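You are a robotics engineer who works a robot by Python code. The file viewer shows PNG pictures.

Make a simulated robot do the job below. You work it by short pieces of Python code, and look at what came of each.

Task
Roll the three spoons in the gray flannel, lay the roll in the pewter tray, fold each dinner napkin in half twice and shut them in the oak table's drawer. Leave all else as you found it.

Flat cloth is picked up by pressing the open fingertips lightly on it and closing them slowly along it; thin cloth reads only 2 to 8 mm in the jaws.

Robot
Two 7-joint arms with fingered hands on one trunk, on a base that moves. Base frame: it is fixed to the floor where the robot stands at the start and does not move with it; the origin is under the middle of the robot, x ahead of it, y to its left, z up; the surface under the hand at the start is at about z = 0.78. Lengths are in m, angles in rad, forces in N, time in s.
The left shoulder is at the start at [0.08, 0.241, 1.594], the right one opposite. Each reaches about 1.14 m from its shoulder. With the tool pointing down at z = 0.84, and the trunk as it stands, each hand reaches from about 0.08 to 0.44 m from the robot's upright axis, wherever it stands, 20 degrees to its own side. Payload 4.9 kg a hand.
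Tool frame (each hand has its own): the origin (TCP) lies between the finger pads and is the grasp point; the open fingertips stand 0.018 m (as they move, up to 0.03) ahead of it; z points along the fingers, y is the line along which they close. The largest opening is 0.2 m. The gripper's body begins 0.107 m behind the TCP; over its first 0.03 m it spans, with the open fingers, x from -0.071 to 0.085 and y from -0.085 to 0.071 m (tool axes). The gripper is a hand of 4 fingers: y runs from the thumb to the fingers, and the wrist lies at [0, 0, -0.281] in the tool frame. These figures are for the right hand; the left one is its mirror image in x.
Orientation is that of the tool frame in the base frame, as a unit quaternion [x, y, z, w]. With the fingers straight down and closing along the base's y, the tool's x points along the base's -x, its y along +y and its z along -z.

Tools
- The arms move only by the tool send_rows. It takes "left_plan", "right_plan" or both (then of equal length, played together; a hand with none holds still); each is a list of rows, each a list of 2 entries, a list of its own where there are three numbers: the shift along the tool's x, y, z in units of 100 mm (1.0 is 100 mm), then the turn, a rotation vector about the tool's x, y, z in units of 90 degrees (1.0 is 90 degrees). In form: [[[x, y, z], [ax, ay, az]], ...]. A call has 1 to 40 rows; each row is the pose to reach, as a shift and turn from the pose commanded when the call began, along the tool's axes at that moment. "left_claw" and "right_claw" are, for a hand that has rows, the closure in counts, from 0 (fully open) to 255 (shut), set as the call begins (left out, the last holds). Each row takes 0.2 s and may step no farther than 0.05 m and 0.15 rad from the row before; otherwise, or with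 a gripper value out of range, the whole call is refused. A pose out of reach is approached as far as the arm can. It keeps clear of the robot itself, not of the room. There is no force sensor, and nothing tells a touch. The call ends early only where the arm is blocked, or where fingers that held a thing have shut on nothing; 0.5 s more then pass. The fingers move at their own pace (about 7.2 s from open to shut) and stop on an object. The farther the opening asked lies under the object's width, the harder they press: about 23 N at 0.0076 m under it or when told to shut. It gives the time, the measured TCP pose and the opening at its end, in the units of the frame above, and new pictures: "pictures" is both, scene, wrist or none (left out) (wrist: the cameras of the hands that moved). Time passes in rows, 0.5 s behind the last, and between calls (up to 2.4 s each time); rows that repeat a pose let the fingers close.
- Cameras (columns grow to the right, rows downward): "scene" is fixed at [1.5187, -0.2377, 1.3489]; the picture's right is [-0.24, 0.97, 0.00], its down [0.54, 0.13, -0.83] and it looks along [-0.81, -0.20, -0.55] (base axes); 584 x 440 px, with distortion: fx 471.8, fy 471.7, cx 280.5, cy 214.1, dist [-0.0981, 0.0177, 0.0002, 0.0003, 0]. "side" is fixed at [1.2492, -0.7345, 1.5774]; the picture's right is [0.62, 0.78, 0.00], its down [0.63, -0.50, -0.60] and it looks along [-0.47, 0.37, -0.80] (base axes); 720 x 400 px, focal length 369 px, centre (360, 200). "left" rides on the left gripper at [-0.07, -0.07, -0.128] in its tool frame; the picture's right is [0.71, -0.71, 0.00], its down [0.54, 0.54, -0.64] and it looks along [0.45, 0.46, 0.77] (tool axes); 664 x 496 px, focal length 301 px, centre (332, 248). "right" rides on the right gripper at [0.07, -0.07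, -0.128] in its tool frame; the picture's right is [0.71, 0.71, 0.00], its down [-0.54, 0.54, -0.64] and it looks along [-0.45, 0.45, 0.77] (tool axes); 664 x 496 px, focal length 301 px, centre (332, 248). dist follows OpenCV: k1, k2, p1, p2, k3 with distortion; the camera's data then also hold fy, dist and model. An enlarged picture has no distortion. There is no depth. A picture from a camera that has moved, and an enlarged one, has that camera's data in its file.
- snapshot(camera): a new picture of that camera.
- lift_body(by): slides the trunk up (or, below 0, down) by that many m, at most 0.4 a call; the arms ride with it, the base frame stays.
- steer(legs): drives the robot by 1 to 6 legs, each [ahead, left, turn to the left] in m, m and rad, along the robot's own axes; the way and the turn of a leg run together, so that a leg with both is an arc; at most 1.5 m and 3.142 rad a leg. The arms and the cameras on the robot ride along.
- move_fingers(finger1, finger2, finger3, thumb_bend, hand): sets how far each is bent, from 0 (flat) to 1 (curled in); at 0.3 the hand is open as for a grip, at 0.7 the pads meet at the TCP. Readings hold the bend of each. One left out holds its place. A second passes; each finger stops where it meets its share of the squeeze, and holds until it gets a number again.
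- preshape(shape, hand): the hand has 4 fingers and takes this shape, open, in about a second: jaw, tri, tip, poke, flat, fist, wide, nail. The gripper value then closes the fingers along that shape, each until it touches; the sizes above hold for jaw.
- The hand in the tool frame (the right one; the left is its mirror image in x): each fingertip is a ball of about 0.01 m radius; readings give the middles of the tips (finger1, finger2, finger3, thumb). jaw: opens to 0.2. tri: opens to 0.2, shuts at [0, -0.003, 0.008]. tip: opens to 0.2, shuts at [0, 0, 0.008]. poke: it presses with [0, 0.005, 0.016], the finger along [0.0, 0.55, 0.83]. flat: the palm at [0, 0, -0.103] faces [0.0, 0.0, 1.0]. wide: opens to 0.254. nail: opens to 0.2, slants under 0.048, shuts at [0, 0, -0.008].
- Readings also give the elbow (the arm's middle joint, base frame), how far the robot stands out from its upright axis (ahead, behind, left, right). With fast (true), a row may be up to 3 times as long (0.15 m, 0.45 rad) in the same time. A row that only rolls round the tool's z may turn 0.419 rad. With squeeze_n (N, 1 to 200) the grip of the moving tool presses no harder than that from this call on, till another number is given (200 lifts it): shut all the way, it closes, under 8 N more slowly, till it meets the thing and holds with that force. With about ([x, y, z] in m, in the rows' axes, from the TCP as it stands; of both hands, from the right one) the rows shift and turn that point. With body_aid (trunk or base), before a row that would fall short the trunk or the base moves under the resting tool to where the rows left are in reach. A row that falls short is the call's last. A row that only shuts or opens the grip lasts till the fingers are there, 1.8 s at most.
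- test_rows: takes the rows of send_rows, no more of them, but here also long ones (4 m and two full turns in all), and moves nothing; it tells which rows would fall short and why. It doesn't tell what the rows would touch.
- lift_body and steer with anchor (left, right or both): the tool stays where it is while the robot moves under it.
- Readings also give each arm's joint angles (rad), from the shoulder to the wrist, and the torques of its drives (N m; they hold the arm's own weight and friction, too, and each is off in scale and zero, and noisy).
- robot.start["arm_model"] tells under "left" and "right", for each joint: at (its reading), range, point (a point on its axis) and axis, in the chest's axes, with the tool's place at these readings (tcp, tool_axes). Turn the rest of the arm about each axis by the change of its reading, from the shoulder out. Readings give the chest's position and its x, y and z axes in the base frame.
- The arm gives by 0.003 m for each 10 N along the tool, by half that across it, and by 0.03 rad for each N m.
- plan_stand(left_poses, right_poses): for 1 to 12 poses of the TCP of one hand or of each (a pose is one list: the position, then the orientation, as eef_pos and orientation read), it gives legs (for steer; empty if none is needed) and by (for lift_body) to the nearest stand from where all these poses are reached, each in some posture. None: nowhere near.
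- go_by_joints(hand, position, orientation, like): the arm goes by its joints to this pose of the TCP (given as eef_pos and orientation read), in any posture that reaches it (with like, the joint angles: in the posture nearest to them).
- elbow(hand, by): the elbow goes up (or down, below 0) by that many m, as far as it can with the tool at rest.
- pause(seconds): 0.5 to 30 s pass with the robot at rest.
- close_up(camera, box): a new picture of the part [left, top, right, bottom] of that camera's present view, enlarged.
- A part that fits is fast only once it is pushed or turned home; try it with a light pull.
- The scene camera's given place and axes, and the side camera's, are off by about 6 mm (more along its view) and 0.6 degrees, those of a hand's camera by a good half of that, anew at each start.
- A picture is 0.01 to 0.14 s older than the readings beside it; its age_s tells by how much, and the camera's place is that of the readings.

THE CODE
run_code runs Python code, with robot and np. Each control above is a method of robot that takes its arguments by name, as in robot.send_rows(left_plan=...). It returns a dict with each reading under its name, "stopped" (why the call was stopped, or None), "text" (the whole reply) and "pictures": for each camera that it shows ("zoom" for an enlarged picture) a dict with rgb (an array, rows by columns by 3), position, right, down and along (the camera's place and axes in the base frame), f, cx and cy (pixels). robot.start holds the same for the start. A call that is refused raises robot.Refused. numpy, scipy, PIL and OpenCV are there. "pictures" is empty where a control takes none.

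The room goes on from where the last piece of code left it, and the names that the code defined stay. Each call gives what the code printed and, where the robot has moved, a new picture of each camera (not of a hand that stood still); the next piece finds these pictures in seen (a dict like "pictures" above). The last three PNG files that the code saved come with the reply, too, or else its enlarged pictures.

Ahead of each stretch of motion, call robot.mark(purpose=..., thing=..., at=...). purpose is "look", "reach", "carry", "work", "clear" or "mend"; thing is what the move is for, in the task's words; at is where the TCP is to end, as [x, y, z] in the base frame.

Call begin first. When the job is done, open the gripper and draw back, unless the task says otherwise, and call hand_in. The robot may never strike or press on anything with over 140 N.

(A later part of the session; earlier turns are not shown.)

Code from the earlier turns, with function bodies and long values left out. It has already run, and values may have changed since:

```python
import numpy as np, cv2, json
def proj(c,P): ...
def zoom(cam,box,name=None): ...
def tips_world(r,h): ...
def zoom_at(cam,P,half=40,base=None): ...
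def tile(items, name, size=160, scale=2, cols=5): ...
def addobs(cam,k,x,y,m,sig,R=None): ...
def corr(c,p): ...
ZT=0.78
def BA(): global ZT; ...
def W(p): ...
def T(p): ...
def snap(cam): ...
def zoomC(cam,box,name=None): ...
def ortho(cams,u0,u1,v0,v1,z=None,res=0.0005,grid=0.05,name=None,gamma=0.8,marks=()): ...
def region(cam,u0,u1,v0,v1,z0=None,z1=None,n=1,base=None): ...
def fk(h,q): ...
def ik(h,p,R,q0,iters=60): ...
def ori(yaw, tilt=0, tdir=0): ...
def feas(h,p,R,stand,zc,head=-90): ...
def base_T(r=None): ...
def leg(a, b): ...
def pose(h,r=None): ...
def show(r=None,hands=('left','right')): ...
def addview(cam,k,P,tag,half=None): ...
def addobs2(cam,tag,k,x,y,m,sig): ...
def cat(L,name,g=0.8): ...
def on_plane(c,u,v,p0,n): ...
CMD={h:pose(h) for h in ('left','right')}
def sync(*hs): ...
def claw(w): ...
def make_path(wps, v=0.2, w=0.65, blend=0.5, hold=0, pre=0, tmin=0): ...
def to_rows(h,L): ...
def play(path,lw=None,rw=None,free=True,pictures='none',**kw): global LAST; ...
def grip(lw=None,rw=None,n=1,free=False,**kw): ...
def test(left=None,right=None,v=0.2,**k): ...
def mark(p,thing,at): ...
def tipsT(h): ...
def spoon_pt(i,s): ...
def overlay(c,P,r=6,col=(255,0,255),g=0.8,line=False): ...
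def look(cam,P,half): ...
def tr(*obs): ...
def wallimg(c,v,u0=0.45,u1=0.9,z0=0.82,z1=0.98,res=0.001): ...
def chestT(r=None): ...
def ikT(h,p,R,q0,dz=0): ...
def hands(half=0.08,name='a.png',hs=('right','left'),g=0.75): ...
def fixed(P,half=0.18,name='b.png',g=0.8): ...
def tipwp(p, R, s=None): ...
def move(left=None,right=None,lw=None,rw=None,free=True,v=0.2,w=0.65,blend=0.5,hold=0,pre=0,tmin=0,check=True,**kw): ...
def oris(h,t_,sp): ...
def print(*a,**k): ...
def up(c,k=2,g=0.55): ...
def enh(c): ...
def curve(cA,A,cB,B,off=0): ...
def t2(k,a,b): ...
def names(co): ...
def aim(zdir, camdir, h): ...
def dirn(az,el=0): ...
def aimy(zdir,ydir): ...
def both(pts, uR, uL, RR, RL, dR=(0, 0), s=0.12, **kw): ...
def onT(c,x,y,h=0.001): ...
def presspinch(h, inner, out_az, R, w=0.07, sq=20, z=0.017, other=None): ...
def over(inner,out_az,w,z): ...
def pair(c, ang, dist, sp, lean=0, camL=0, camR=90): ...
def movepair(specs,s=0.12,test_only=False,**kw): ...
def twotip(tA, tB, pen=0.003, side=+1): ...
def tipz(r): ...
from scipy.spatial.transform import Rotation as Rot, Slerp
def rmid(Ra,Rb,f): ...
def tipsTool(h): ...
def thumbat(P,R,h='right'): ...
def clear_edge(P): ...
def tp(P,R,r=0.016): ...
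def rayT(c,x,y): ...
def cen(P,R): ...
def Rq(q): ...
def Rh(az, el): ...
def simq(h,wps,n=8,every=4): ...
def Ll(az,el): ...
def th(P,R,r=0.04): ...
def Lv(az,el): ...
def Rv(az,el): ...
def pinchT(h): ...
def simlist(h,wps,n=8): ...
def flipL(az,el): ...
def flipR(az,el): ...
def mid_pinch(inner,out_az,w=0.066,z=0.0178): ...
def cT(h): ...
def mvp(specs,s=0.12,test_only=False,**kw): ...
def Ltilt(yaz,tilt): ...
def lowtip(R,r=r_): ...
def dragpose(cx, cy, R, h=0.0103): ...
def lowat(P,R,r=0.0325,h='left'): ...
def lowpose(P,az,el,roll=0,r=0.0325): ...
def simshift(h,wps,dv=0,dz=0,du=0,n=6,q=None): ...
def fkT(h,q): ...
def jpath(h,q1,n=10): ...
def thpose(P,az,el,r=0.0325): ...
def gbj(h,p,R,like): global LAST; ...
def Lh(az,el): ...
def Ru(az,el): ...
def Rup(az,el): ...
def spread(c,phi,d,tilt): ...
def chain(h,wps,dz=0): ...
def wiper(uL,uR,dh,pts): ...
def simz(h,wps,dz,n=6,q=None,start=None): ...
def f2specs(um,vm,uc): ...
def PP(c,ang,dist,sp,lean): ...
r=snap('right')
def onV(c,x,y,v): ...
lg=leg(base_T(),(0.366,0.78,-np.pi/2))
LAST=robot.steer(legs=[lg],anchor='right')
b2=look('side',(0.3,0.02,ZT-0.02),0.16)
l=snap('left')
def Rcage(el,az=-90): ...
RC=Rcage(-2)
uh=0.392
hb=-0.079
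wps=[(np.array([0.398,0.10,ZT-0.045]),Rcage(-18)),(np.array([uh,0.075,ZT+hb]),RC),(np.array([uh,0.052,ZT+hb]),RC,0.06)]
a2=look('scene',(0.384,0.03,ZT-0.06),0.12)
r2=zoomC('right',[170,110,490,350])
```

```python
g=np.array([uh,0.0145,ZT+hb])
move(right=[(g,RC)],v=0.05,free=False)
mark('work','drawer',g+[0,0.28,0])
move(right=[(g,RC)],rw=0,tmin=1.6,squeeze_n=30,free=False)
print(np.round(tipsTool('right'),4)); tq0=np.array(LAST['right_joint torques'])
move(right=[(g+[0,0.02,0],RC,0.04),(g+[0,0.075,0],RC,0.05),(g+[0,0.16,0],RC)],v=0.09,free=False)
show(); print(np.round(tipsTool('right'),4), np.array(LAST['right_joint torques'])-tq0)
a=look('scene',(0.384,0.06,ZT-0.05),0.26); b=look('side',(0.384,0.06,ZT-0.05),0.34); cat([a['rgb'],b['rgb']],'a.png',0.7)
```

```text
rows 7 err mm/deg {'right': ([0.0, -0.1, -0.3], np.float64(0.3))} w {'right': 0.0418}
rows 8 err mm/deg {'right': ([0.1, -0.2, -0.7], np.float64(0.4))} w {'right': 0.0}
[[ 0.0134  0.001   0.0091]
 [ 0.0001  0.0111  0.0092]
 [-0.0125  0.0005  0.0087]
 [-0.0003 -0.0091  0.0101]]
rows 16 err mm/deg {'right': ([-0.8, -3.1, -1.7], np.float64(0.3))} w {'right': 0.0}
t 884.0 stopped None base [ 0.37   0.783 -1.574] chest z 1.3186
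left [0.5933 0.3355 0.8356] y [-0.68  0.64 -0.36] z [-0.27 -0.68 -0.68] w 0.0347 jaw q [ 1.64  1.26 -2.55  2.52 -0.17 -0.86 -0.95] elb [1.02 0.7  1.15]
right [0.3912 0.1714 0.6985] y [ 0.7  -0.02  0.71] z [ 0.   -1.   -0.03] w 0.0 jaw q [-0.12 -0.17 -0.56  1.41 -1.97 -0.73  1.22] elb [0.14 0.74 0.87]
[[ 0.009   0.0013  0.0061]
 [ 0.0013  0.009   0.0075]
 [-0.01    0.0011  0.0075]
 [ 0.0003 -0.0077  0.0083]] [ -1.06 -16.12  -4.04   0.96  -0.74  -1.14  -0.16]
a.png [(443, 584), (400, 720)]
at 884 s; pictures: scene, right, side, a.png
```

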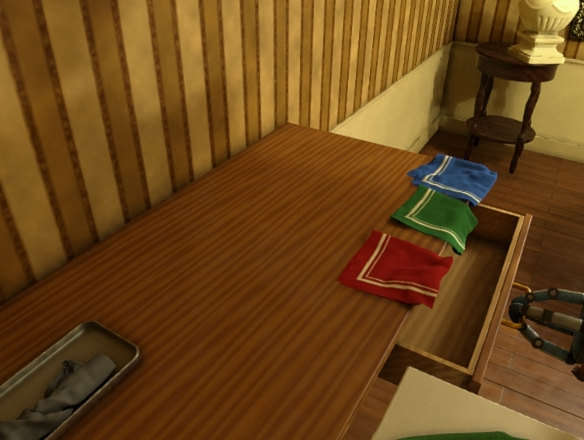

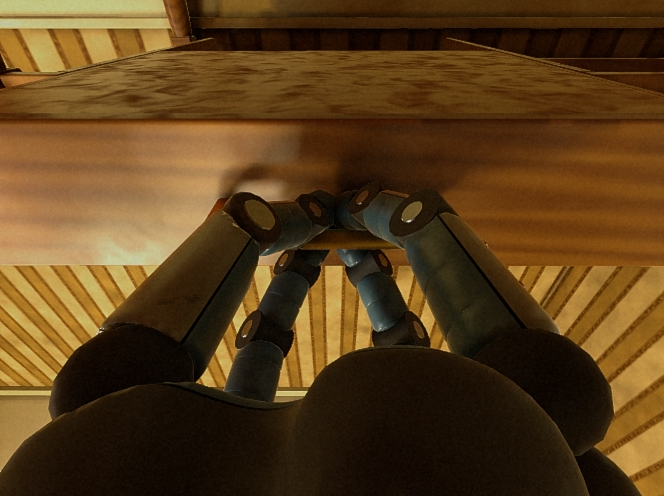

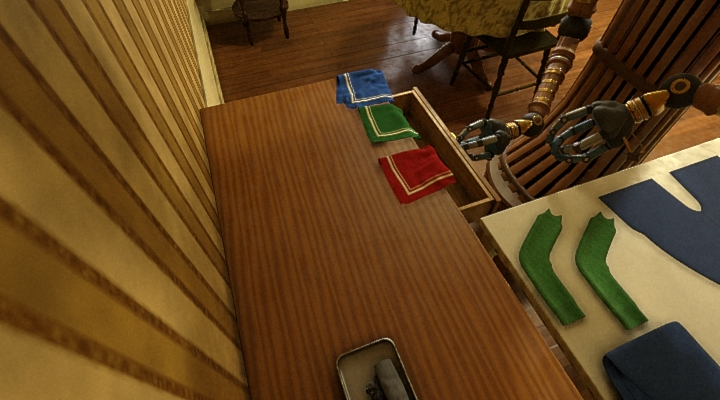

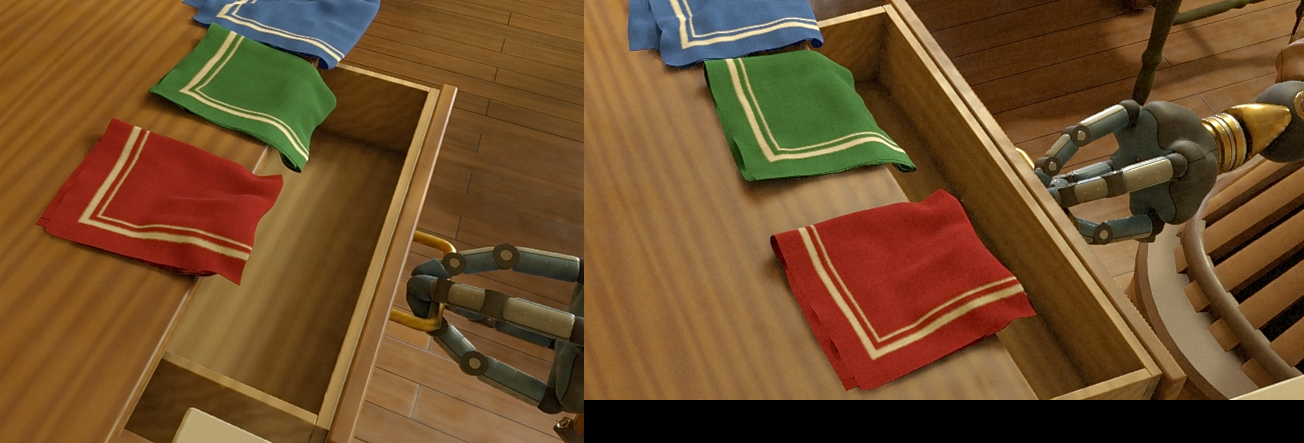

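```python
r=snap('right')
for p in [(222,51),(446,51),(332,120)]: onT(r,*p,-0.128)
tr((a,433,91),(b,886-584,14)); tr((a,317,421),(b,1147-584,377)); tr((a,406,156),(b,879-584,80)); tr((a,457,87),(b,900-584,-2))
test(right=[(g+[0,0.25,0],RC),(g+[0,0.33,0],RC)])
```

```text
[ 0.2303 -0.2214]
[ 0.5583 -0.2137]
[0.3912 0.1311]
[ 0.1312  0.118  -0.0315] err 2.5
[ 0.6388  0.1179 -0.0318] err 1.7
[ 0.1418  0.1143 -0.1133] err 0.6
[ 0.1197  0.1388 -0.0252] err 2.2
TEST 7 every row is in reach
right fingertips at the last pose, as now bent (base frame): [[0.837, 0.215, 0.694], [0.837, 0.214, 0.705], [0.825, 0.217, 0.707], [0.824, 0.217, 0.694]]
at 884 s; pictures: scene, side
```

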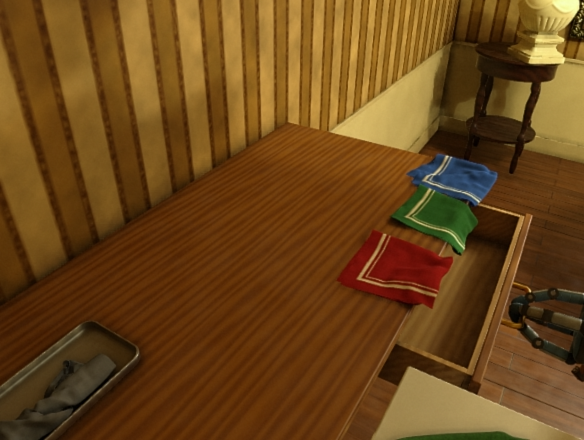

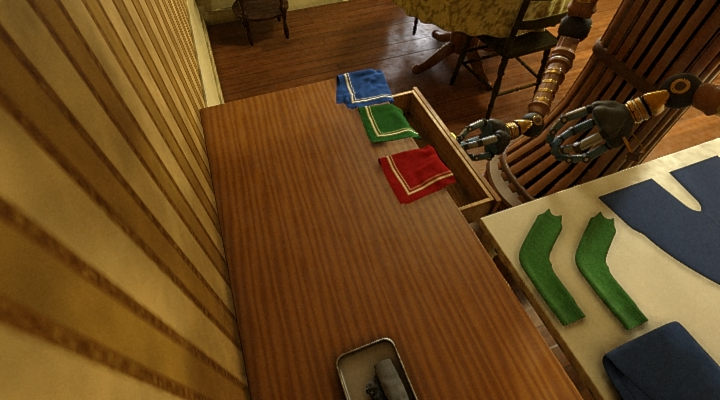

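```python
move(right=[(g+[0,0.215,0],RC),(g+[0,0.255,0],RC,0.05)],v=0.08,free=False)
show(); print(np.round(tipsTool('right'),4), np.array(LAST['right_joint torques'])-tq0)
r2=zoomC('right',[0,0,664,200]); cat([r2['rgb']],'a.png',0.7)
```

```text
rows 10 err mm/deg {'right': ([-1.2, -3.4, -1.6], np.float64(0.3))} w {'right': 0.0}
t 886.5 stopped None base [ 0.37   0.783 -1.574] chest z 1.3188
left [0.5934 0.3354 0.8355] y [-0.68  0.64 -0.36] z [-0.27 -0.68 -0.68] w 0.0347 jaw q [ 1.64  1.26 -2.55  2.52 -0.17 -0.86 -0.95] elb [1.02 0.7  1.15]
right [0.3908 0.2661 0.6986] y [ 0.71 -0.02  0.71] z [ 0.01 -1.   -0.03] w 0.0 jaw q [-0.16 -0.34 -0.55  1.52 -2.07 -0.79  1.25] elb [0.13 0.82 0.89]
[[ 0.009   0.0013  0.0061]
 [ 0.0013  0.009   0.0075]
 [-0.01    0.0011  0.0075]
 [ 0.0003 -0.0077  0.0083]] [ -0.99 -24.93  -5.16   0.97  -0.82  -1.56  -0.19]
a.png [(496, 664)]
at 886 s; pictures: scene, right, side, a.png
```

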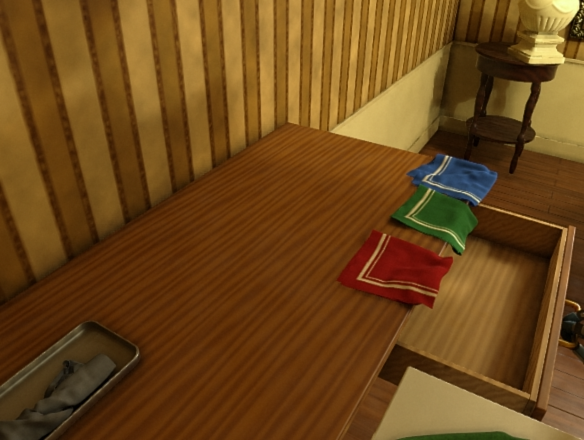

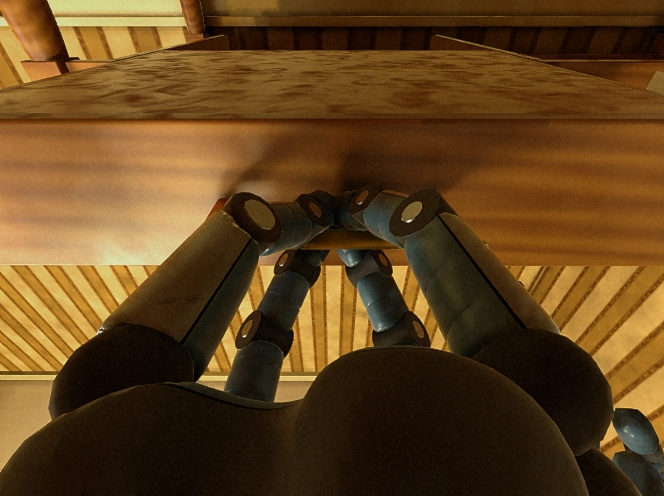

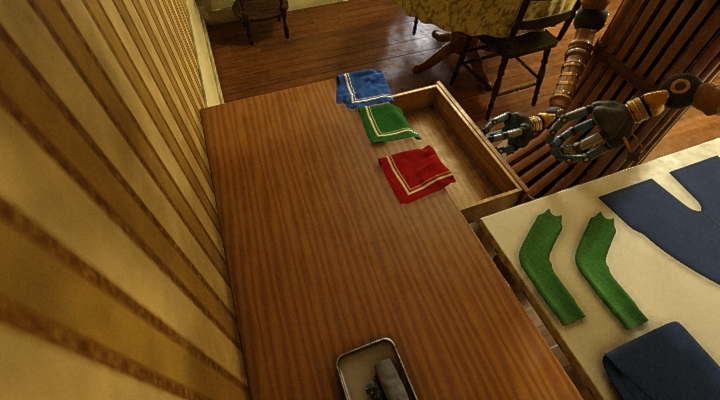

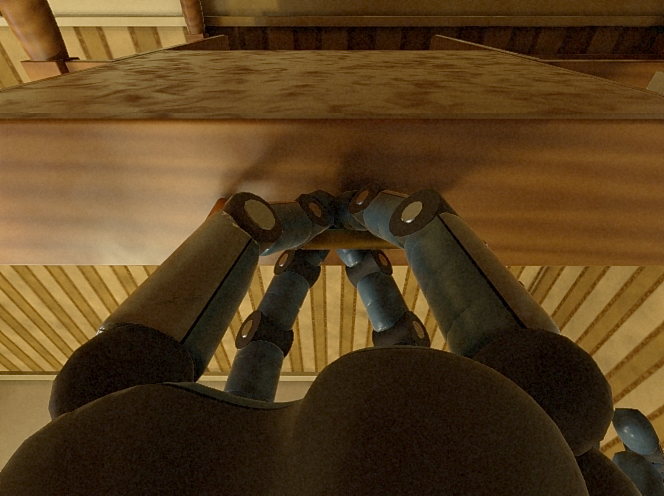

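```python
move(right=[(g+[0,0.283,0],RC)],v=0.05,free=False)
e=(pose('right')[0]-CMD['right'][0])[1]; print(e)
if e>-0.0055:
    move(right=[(g+[0,0.306,0],RC)],v=0.04,free=False)
show(); print(np.round(tipsTool('right'),4), np.array(LAST['right_joint torques'])-tq0)
```

```text
rows 6 err mm/deg {'right': ([-1.3, -3.6, -1.6], np.float64(0.4))} w {'right': 0.0}
-0.00355156396313433
rows 6 err mm/deg {'right': ([-1.3, -3.2, -1.6], np.float64(0.4))} w {'right': 0.0}
t 889.4 stopped None base [ 0.37   0.783 -1.574] chest z 1.3187
left [0.5934 0.3355 0.8355] y [-0.68  0.64 -0.36] z [-0.27 -0.68 -0.68] w 0.0347 jaw q [ 1.63  1.26 -2.55  2.52 -0.17 -0.86 -0.95] elb [1.02 0.7  1.15]
right [0.3907 0.3173 0.6986] y [ 0.7  -0.02  0.71] z [ 0.   -1.   -0.03] w 0.0 jaw q [-0.21 -0.42 -0.55  1.55 -2.1  -0.84  1.27] elb [0.12 0.85 0.9 ]
[[ 0.009   0.0013  0.0061]
 [ 0.0013  0.009   0.0075]
 [-0.01    0.0011  0.0075]
 [ 0.0003 -0.0077  0.0083]] [ -0.83 -28.05  -5.99   0.58  -1.02  -1.86  -0.17]
at 889 s; pictures: scene, right, side
```

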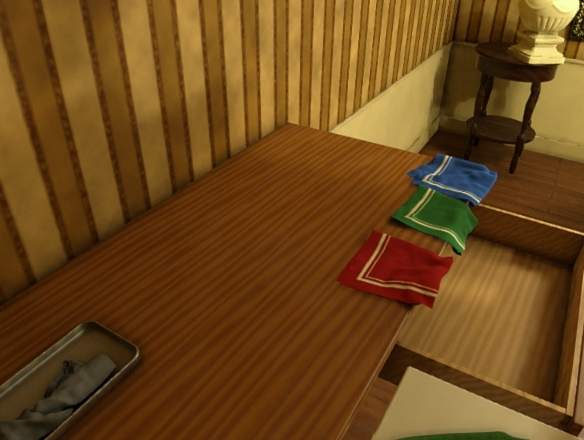

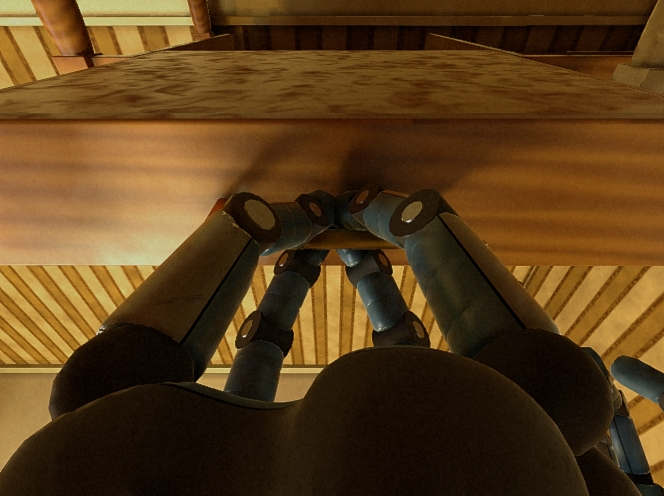

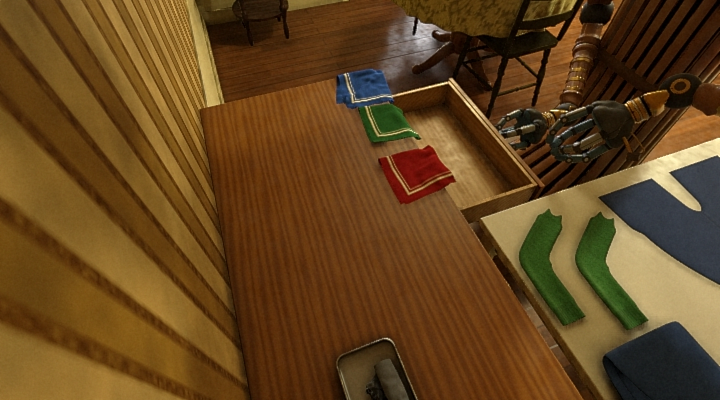

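```python
a=look('scene',(0.09,-0.06,ZT),0.14); b=look('side',(0.09,-0.06,ZT),0.2); cat([a['rgb'],b['rgb']],'a.png',0.7)
ortho([b],-0.06,0.26,-0.21,0.08,z=ZT+0.004,name='b.png',res=0.0004); ortho([a],-0.06,0.26,-0.21,0.08,z=ZT+0.004,name='c.png',res=0.0004)
```

```text
a.png [(443, 584), (400, 720)]
at 889 s; pictures: a.png, b.png, c.png
```

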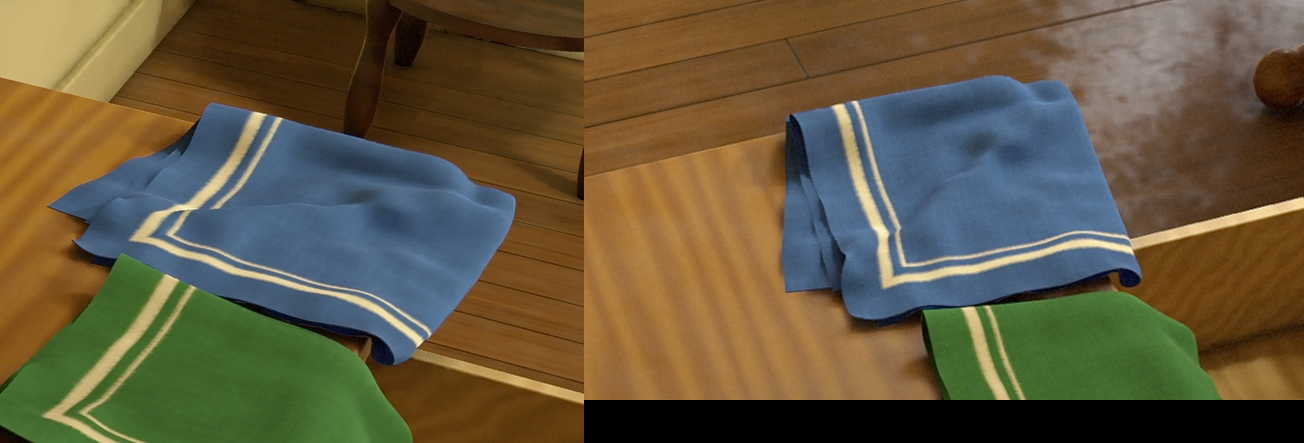

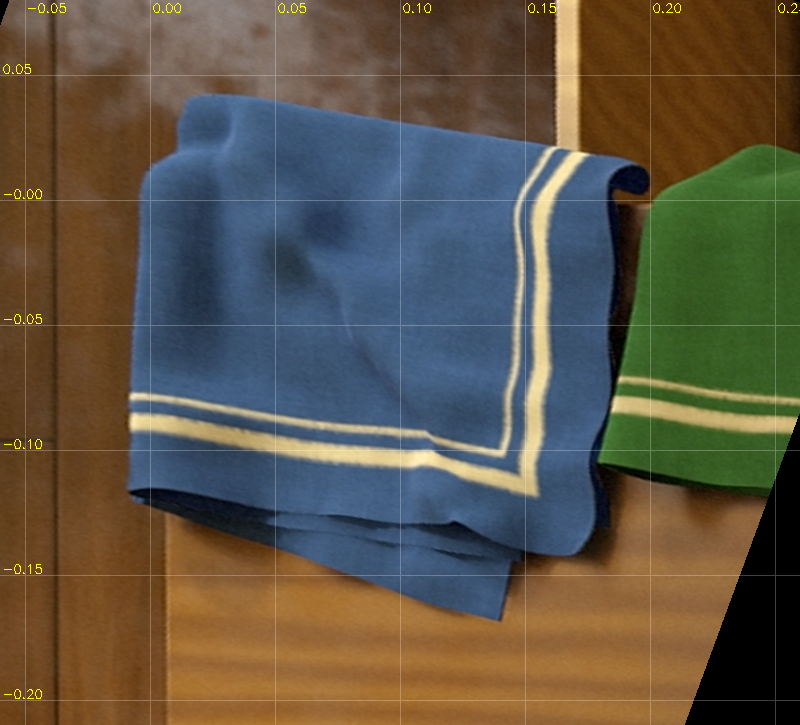

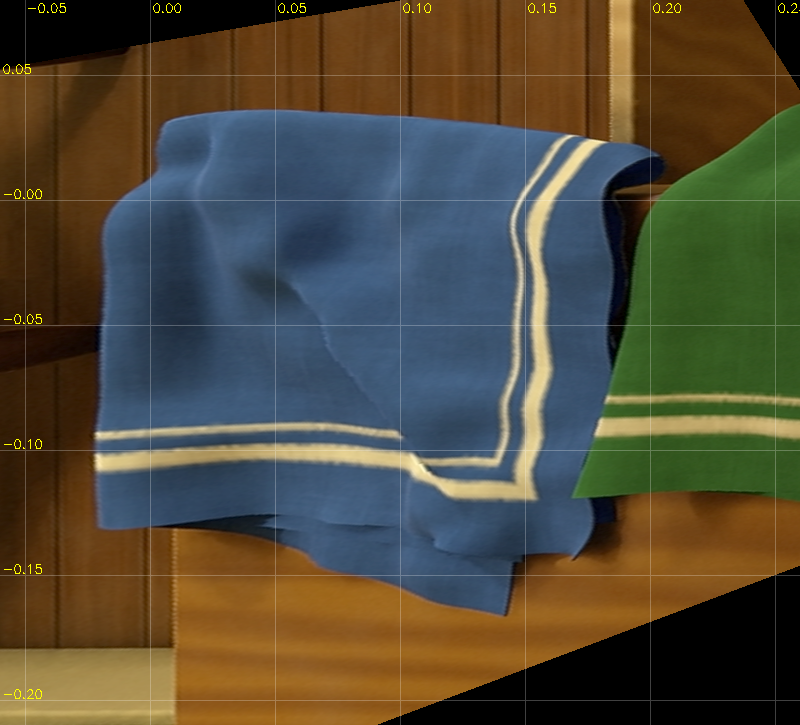

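```python
rc=snap('right'); p0,R0=pose('right')
def toolpt(x,y,ax,val):
    o,d=rayT(rc,x,y); o=R0.T@(o-p0); d=R0.T@d; return o+d*(val-o[ax])/d[ax]
# caps of the thumb (seen from +x) and of finger1 (seen from -y), pixel places from earlier pictures of this camera
for nm,pts,ax,val in [('w.066 thumb',[(165,162),(258,163)],0,0.012),('w.066 f1',[(484,163),(418,149)],1,-0.012),('w.033 thumb',[(203,181),(282,186)],0,0.012),('w.033 f1',[(455,181),(398,167)],1,-0.012),('shut thumb',[(254,211),(314,206)],0,0.012),('shut f1',[(415,213),(364,197)],1,-0.012)]:
    print(nm,[np.round(toolpt(*p,ax,val),4) for p in pts])
a=look('scene',(0.5,0.0,ZT),0.13); b=look('side',(0.5,0.0,ZT),0.17); cat([a['rgb'],b['rgb']],'a.png',0.7)
s2=look('side',(0.55,0.40,ZT+0.1),0.25); cat([s2['rgb'],snap('left')['rgb']],'b.png',0.7)
```

```text
w.066 thumb [array([ 0.012 , -0.0786, -0.0533]), array([ 0.012 , -0.0551, -0.0174])]
w.066 f1 [array([ 0.0753, -0.012 , -0.048 ]), array([ 0.061 , -0.012 , -0.0128])]
w.033 thumb [array([ 0.012 , -0.068 , -0.0501]), array([ 0.012 , -0.0423, -0.0198])]
w.033 f1 [array([ 0.066 , -0.012 , -0.0469]), array([ 0.0506, -0.012 , -0.014 ])]
shut thumb [array([ 0.012, -0.05 , -0.047]), array([ 0.012 , -0.0243, -0.0151])]
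shut f1 [array([ 0.0505, -0.012 , -0.0485]), array([ 0.0315, -0.012 , -0.0157])]
a.png [(443, 584), (400, 720)]
b.png [(400, 720), (496, 664)]
at 889 s; pictures: a.png, b.png
```

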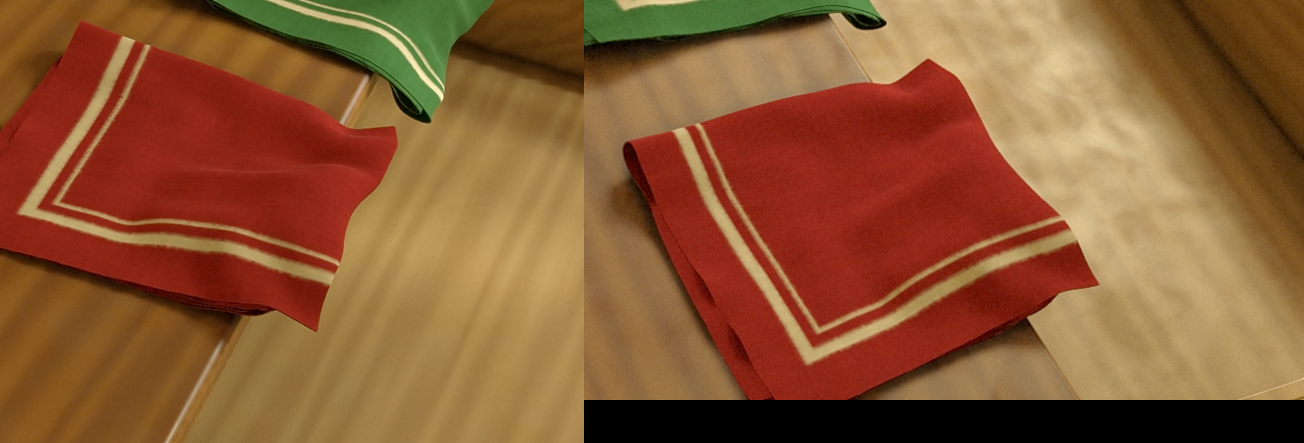

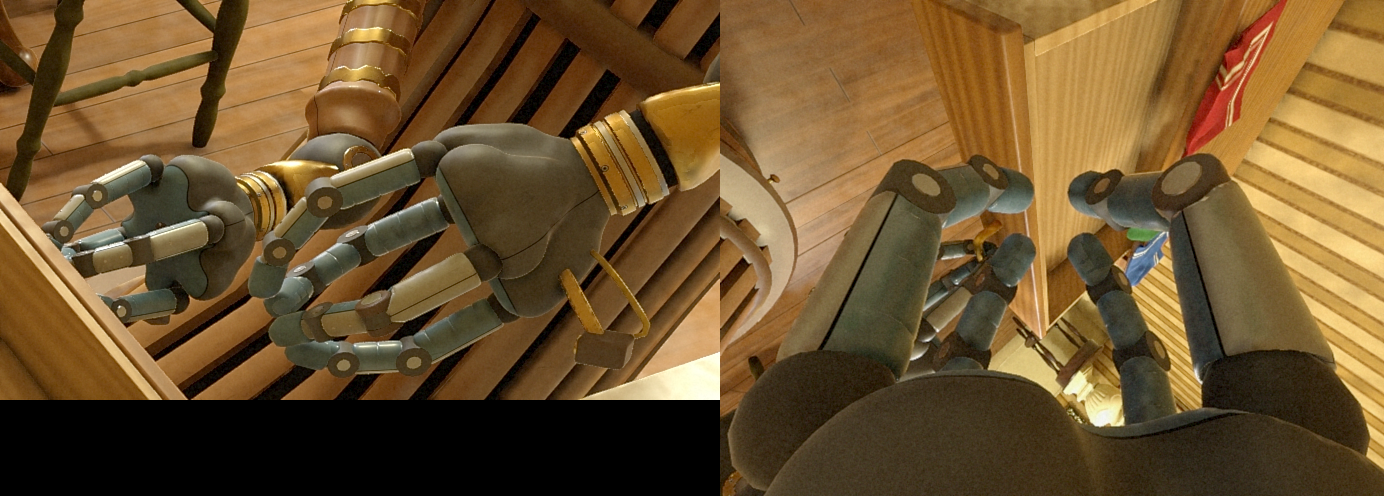

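```python
def balls(h,p,R,w):
    B=[]; ws=np.broadcast_to(w,4)
    for d,w_ in zip(([1,0],[0,1],[-1,0],[0,-1]),ws):
        d=np.array(d,float)*([1,1] if h=='right' else [-1,1]); ch=[(max(w_/2+0.01,0.013),0.008,0.011),(0.030+0.45*w_,-0.016,0.0145),(0.056+0.34*w_,-0.049,0.015),(0.055,-0.11,0.016),(0.053,-0.128,0.02)]
        for a_,b_ in zip(ch[:-1],ch[1:]):
            for f in (0,0.5): c=np.array(a_)*(1-f)+np.array(b_)*f; B.append([*(d*c[0]),c[1],c[2]])
        B.append([*(d*0.053),-0.128,0.02])
    s=1 if h=='right' else -1
    B+=[[0,0,-0.14,0.048],[0,0,-0.18,0.036],[0,0,-0.22,0.036],[0,0,-0.281,0.056],[s*0.074,-0.074,-0.136,0.021],[s*0.052,-0.052,-0.15,0.014]]
    B=np.array(B); return np.c_[B[:,:3]@R.T+p-[0,0,ZT],B[:,3]]
BOX={'top':([0.005,-0.6,-0.026],[1.5,0.002,0]),'w-':([0.123,-0.12,-0.125],[0.135,0.27,-0.032]),'w+':([0.637,-0.12,-0.125],[0.649,0.27,-0.032]),
     'front':([0.115,0.263,-0.13],[0.657,0.29,-0.027]),'floor':([0.123,-0.12,-0.125],[0.649,0.27,-0.114]),'t2':([0.695,0.04,-0.035],[1.6,1.2,0.0])}
def clr(B):
    return {k:float((np.linalg.norm(np.maximum(0,np.maximum(np.array(lo)-B[:,:3],B[:,:3]-np.array(hi))),axis=1)-B[:,3]).min()) for k,(lo,hi) in BOX.items()}
def hh(A,B): return float((np.linalg.norm(A[:,None,:3]-B[None,:,:3],axis=2)-A[:,None,3]-B[None,:,3]).min())
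def PP(c,ang,dist,sp,lean): return pair(c,ang,dist,sp,lean,camL=0,camR=180)
def chk(specs,w):
    for x in specs:
        L=PP(*x); A=balls('left',*L[0],w); B=balls('right',*L[1],w)
        f_=lambda d:{k:round(v*1000) for k,v in d.items() if v<0.025}
        print(np.round(np.array(x[0])-[0,0,ZT],3),x[3],x[4],'L',f_(clr(A)),'R',f_(clr(B)),'hh',round(hh(A,B)*1000))
tr((a,397,127),(b,929-584,58)); tr((a,318,332),(b,1099-584,286)); tr((a,331,285),(b,1077-584,241)); 
_=curve(a,[(396,150),(384,175),(355,210),(345,240)],b,[(929-584,58),(962-584,82),(980-584,120),(1005-584,162),(1040-584,198),(1062-584,215)])
chk([([0.49,0.016,ZT+0.012],0,0.115,(18,18),62)],0.045)
chk([([0.515,0.05,ZT+0.05],0,0.115,(10,26),20),([0.515,0.10,ZT-0.01],0,0.115,(5,31),22),([0.515,0.17,ZT-0.088],0,0.115,(0,36),25),([0.515,0.17,ZT-0.088],0,0.115,(0,36),35)],0)
chk([([0.515,0.17,ZT-0.088],0,0.115,(0,36),25),([0.515,0.195,ZT-0.075],0,0.115,(0,36),25)],0.034)
```

```text
[0.4233 0.0278 0.0133] err 0.0
[0.578  0.0367 0.0111] err 0.3
[0.5575 0.0345 0.0205] err 0.1
(396, 150) [0.4474 0.0329 0.0178] 0.1
(384, 175) [0.4632 0.0325 0.0138] 0.1
(355, 210) [0.4995 0.0286 0.017 ] 0.2
(345, 240) [0.5247 0.0311 0.0195] 0.1
[0.49  0.016 0.012] (18, 18) 62 L {'top': 8, 'w+': 15} R {'top': 8} hh 24
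[0.515 0.05  0.05 ] (10, 26) 20 L {} R {} hh 46
[ 0.515  0.1   -0.01 ] (5, 31) 22 L {} R {} hh 46
[ 0.515  0.17  -0.088] (0, 36) 25 L {'w+': 10, 'front': 5, 'floor': 11} R {'front': 2, 'floor': 6} hh 46
[ 0.515  0.17  -0.088] (0, 36) 35 L {'w+': 10, 'front': -5, 'floor': 10, 't2': 14} R {'front': -8, 'floor': 5} hh 46
[ 0.515  0.17  -0.088] (0, 36) 25 L {'w+': 2, 'front': 1, 'floor': 7} R {'front': 0, 'floor': -3} hh 30
[ 0.515  0.195 -0.075] (0, 36) 25 L {'w+': 2, 'front': -14, 'floor': 20} R {'front': -15, 'floor': 10} hh 30
at 889 s; pictures: none, as the robot has not moved
```

```python
ext=0.306
for e_ in (0.318,0.330):
    move(right=[(g+[0,e_,0],RC)],v=0.04,free=False); ext=e_
    e=(pose('right')[0]-CMD['right'][0])[1]; print(e, np.round(tipsTool('right')[:,2],4))
    if e<-0.0052: break
show()
b=look('side',(0.384,0.28,ZT-0.05),0.34); cat([b['rgb']],'a.png',0.7)
```

```text
rows 4 err mm/deg {'right': ([-1.4, -3.7, -1.6], np.float64(0.4))} w {'right': 0.0}
-0.003703193474977995 [0.0061 0.0075 0.0075 0.0083]
rows 4 err mm/deg {'right': ([-1.4, -3.4, -1.5], np.float64(0.4))} w {'right': 0.0}
-0.00337031289464379 [0.0061 0.0075 0.0075 0.0083]
t 891.6 stopped None base [ 0.37   0.783 -1.574] chest z 1.3186
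left [0.5934 0.3354 0.8356] y [-0.68  0.64 -0.36] z [-0.27 -0.68 -0.68] w 0.0347 jaw q [ 1.63  1.26 -2.55  2.52 -0.17 -0.86 -0.95] elb [1.02 0.7  1.15]
right [0.3906 0.3411 0.6987] y [ 0.7  -0.02  0.71] z [ 0.   -1.   -0.03] w 0.0 jaw q [-0.26 -0.44 -0.54  1.56 -2.09 -0.89  1.26] elb [0.1  0.86 0.9 ]
a.png [(400, 720)]
at 892 s; pictures: scene, right, side, a.png
```

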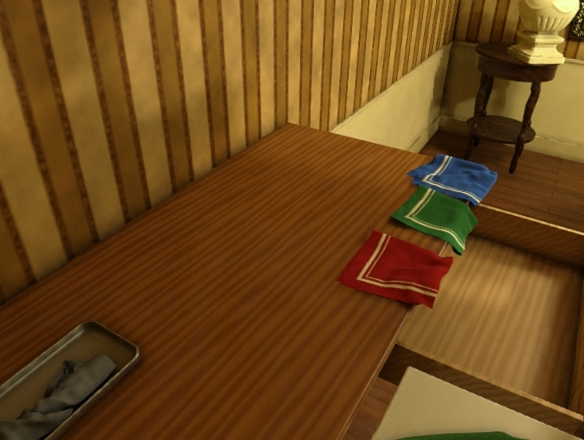

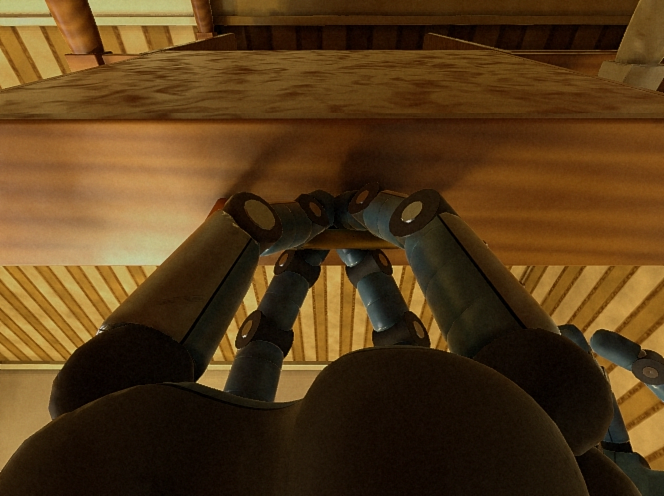

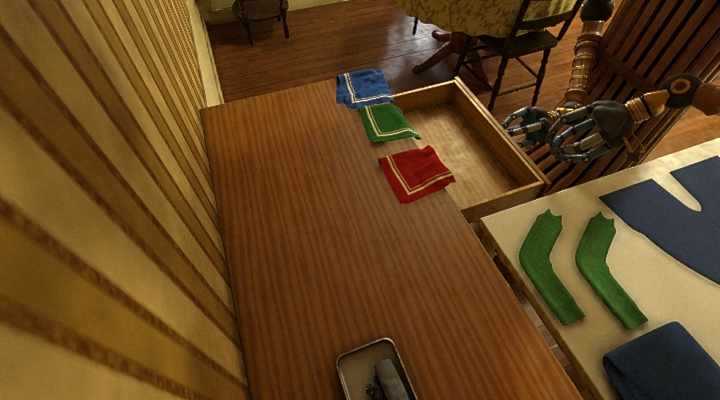

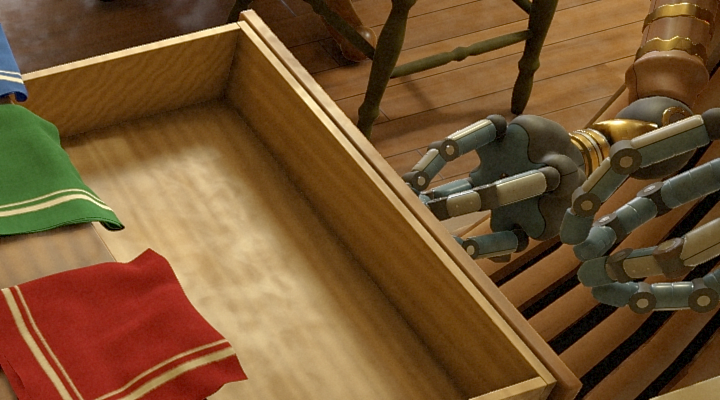

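```python
BOX['front']=([0.115,0.287,-0.13],[0.657,0.314,-0.027]); BOX['bar']=([0.322,0.314,-0.085],[0.447,0.355,-0.073])
for k in ('w-','w+','floor'): BOX[k][1][1]=0.29
def pathchk(lw,rw,wl,wr):
    path=make_path({h:x for h,x in (('left',lw),('right',rw)) if x}); N=len(next(iter(path.values()))); m={}
    for i in range(N):
        A=balls('left',*(path['left'][i] if lw else pose('left')),wl); B=balls('right',*(path['right'][i] if rw else pose('right')),wr)
        for k,v in list({('L',k):v for k,v in clr(A).items()}.items())+list({('R',k):v for k,v in clr(B).items()}.items())+[(('hh',),hh(A,B))]:
            if v<m.get(k,(1,))[0]: m[k]=(v,i)
    print('N',N,{' '.join(k):(round(v*1000),i) for k,(v,i) in m.items() if v<0.03})
sync()
gred=([0.4995,0.013,ZT+0.014],0,0.115,(13,22),58)
chk([gred],0.046); chk([gred],0.0)
pre=PP([0.4995,0.062,ZT+0.016],*gred[1:]); mid=PP([0.49,0.17,ZT+0.06],0,0.15,(13,22),58)
pl,Rl=pose('left'); pr,Rr=pose('right')
lw_=[(pl,Rl),(pl+[0,-0.03,0.01],Rl),(np.array([0.58,0.22,ZT+0.065]),rmid(Rl,pre[0][1],0.6)),mid[0],pre[0]]
rw_=[(np.array([0.391,0.381,ZT+hb]),RC,0.07),(np.array([0.39,0.385,ZT+0.0]),rmid(RC,pre[1][1],0.35)),(np.array([0.395,0.30,ZT+0.07]),rmid(RC,pre[1][1],0.75)),mid[1],pre[1]]
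pathchk(lw_,rw_,0.046,0.046)
print(*simz('right',rw_,0),sep='\n'); print(*simz('left',lw_,0),sep='\n')
test(left=lw_,right=rw_)
```

```text
[0.5   0.013 0.014] (13, 22) 58 L {'top': 8, 'w+': 17} R {'top': 5} hh 23
[0.5   0.013 0.014] (13, 22) 58 L {'top': 4} R {'top': 3} hh 44
N 21 {'L w+': (19, 20), 'R front': (10, 0), 'R bar': (5, 0), 'hh': (23, 20)}
[[-0.28 -0.49 -0.56  1.58 -2.11 -0.94  1.26  0.1   0.88  0.91]
 [-0.23 -0.71 -0.44  1.97 -2.1  -0.43  0.63  0.09  0.96  0.95]
 [ 0.61 -0.87 -0.63  2.27 -2.58  0.6   0.21  0.33  0.95  1.  ]
 [ 1.41 -1.11 -0.91  2.12 -2.83  1.04 -0.54  0.52  0.73  1.1 ]
 [ 1.68 -1.12 -0.99  1.79 -2.83  0.93 -0.72  0.51  0.62  1.1 ]]
0.0142
[[ 1.62  1.26 -2.54  2.51 -0.16 -0.86 -0.95  1.03  0.7   1.15]
 [ 1.56  1.27 -2.45  2.49 -0.07 -0.87 -0.95  1.03  0.67  1.15]
 [ 1.47  1.14 -2.34  2.35 -0.15 -0.88 -0.96  1.    0.63  1.11]
 [ 1.43  1.05 -2.3   2.26 -0.25 -0.87 -0.96  0.98  0.62  1.07]
 [ 1.22  0.99 -2.13  1.95 -0.17 -0.75 -0.95  0.94  0.54  1.06]]
0.0003
TEST 21 every row is in reach
left fingertips at the last pose, as now bent (base frame): [[0.92, -0.096, 0.778], [0.888, -0.077, 0.782], [0.881, -0.097, 0.814], [0.914, -0.115, 0.809]]
right fingertips at the last pose, as now bent (base frame): [[0.789, -0.054, 0.789], [0.8, -0.054, 0.791], [0.799, -0.061, 0.801], [0.787, -0.062, 0.798]]
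at 892 s; pictures: scene, side
```

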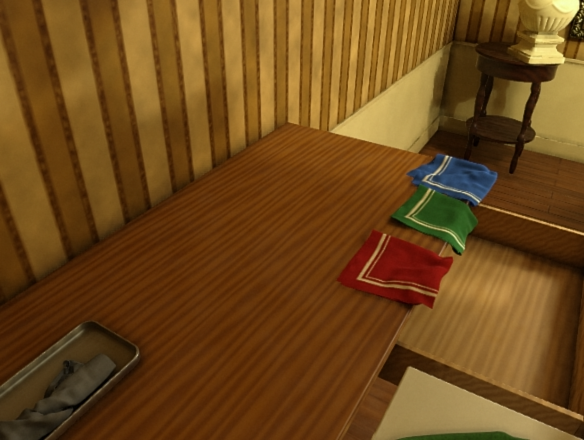

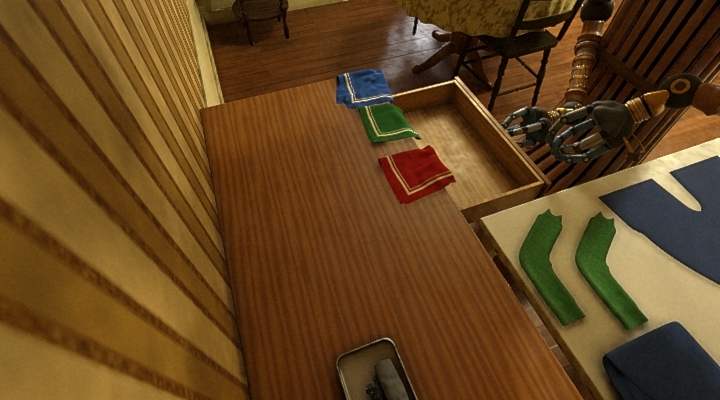

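```python
def Rr_(az,el,roll): return Rcage(el,az)@Rot.from_euler('z',roll,degrees=True).as_matrix()
rw_=[(np.array([0.391,0.381,ZT+hb]),RC,0.07),(np.array([0.385,0.385,ZT-0.005]),Rr_(-96,-27,-15)),(np.array([0.385,0.30,ZT+0.055]),Rr_(-90,-46,-45)),(mid[1][0],Rr_(-72,-42,-72)),pre[1]]
pathchk(lw_,rw_,0.046,0.046)
print(*simz('right',rw_,0),sep='\n')
test(left=lw_,right=rw_)
```

```text
N 24 {'L w+': (19, 23), 'R front': (10, 0), 'R bar': (5, 0), 'hh': (23, 23)}
[[-0.28 -0.49 -0.56  1.58 -2.11 -0.94  1.26  0.1   0.88  0.91]
 [ 0.18 -0.78 -0.76  2.07 -1.42 -0.66  0.04  0.21  0.99  0.98]
 [ 0.25 -0.39 -0.91  2.28 -0.67 -1.32 -1.13  0.2   0.84  0.9 ]
 [ 0.2  -0.09 -0.75  2.13 -0.22 -1.24 -1.86  0.16  0.71  0.87]
 [ 0.22  0.03 -0.7   1.8  -0.03 -0.77 -2.07  0.14  0.65  0.87]]
0.0005
TEST 24 every row is in reach
left fingertips at the last pose, as now bent (base frame): [[0.92, -0.096, 0.778], [0.888, -0.077, 0.782], [0.881, -0.097, 0.814], [0.914, -0.115, 0.809]]
right fingertips at the last pose, as now bent (base frame): [[0.789, -0.054, 0.789], [0.8, -0.054, 0.791], [0.799, -0.061, 0.801], [0.787, -0.062, 0.798]]
at 892 s; pictures: scene, side
```

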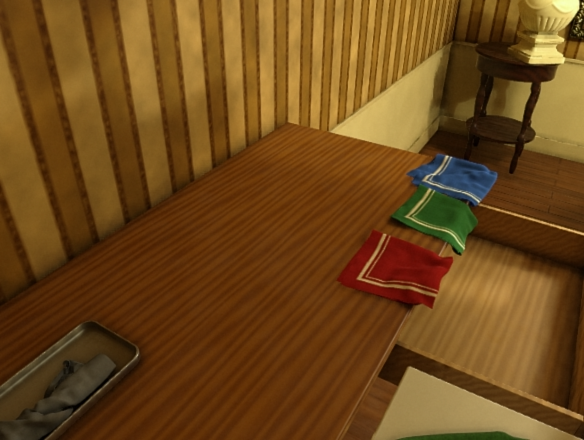

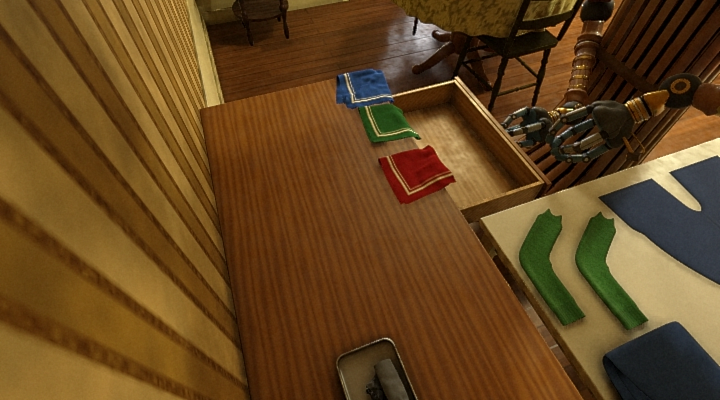

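```python
mark('clear','drawer handle',rw_[0][0])
move(right=[(pr,Rr)],rw=0.046,tmin=1.0,free=False)
mark('reach','red dinner napkin',PP(*gred)[1][0])
move(left=lw_,right=rw_,lw=0.046,v=0.2,w=0.7,blend=0.4)
show(); print(tipsT('left')-[0,0,ZT]); print(tipsT('right')-[0,0,ZT])
a=look('scene',(0.5,0.03,ZT),0.15); b=look('side',(0.5,0.03,ZT),0.2); cat([a['rgb'],b['rgb']],'a.png',0.7)
l2=zoomC('left',[200,110,470,330]); r2=zoomC('right',[200,110,470,330]); cat([l2['rgb'],r2['rgb']],'b.png',0.6)
```

```text
rows 5 err mm/deg {'right': ([0.3, 3.3, 1.3], np.float64(0.3))} w {'right': 0.0468}
rows 22 err mm/deg {'left': ([-0.2, -0.1, 0.1], np.float64(0.1)), 'right': ([0.5, 2.5, 0.2], np.float64(0.3))} w {'left': 0.0453, 'right': 0.0468}
t 900.1 stopped None base [ 0.37   0.783 -1.574] chest z 1.3185
left [0.5586 0.0685 0.7994] y [-0.69  0.51 -0.52] z [-0.22 -0.83 -0.52] w 0.0453 jaw q [ 1.23  1.   -2.13  1.97 -0.18 -0.75 -0.95] elb [0.94 0.55 1.06]
right [0.4395 0.0708 0.7993] y [ 0.65  0.6  -0.46] z [ 0.37 -0.79 -0.49] w 0.0468 jaw q [-0.27  0.01 -0.2   1.82 -0.04 -0.78 -2.08] elb [0.15 0.66 0.87]
[[ 0.57924845  0.06969666 -0.00671315]
 [ 0.53326655  0.07866873 -0.00067103]
 [ 0.53344436  0.0543362   0.03898873]
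 [ 0.57965461  0.04499437  0.033633  ]]
[[ 0.42110628  0.06954092 -0.00858824]
 [ 0.46405414  0.08348808  0.0007369 ]
 [ 0.46456905  0.05804873  0.04070332]
 [ 0.42118098  0.04433844  0.03127766]]
a.png [(443, 584), (400, 720)]
b.png [(496, 664), (496, 664)]
at 900 s; pictures: scene, right, left, side, a.png, b.png
```

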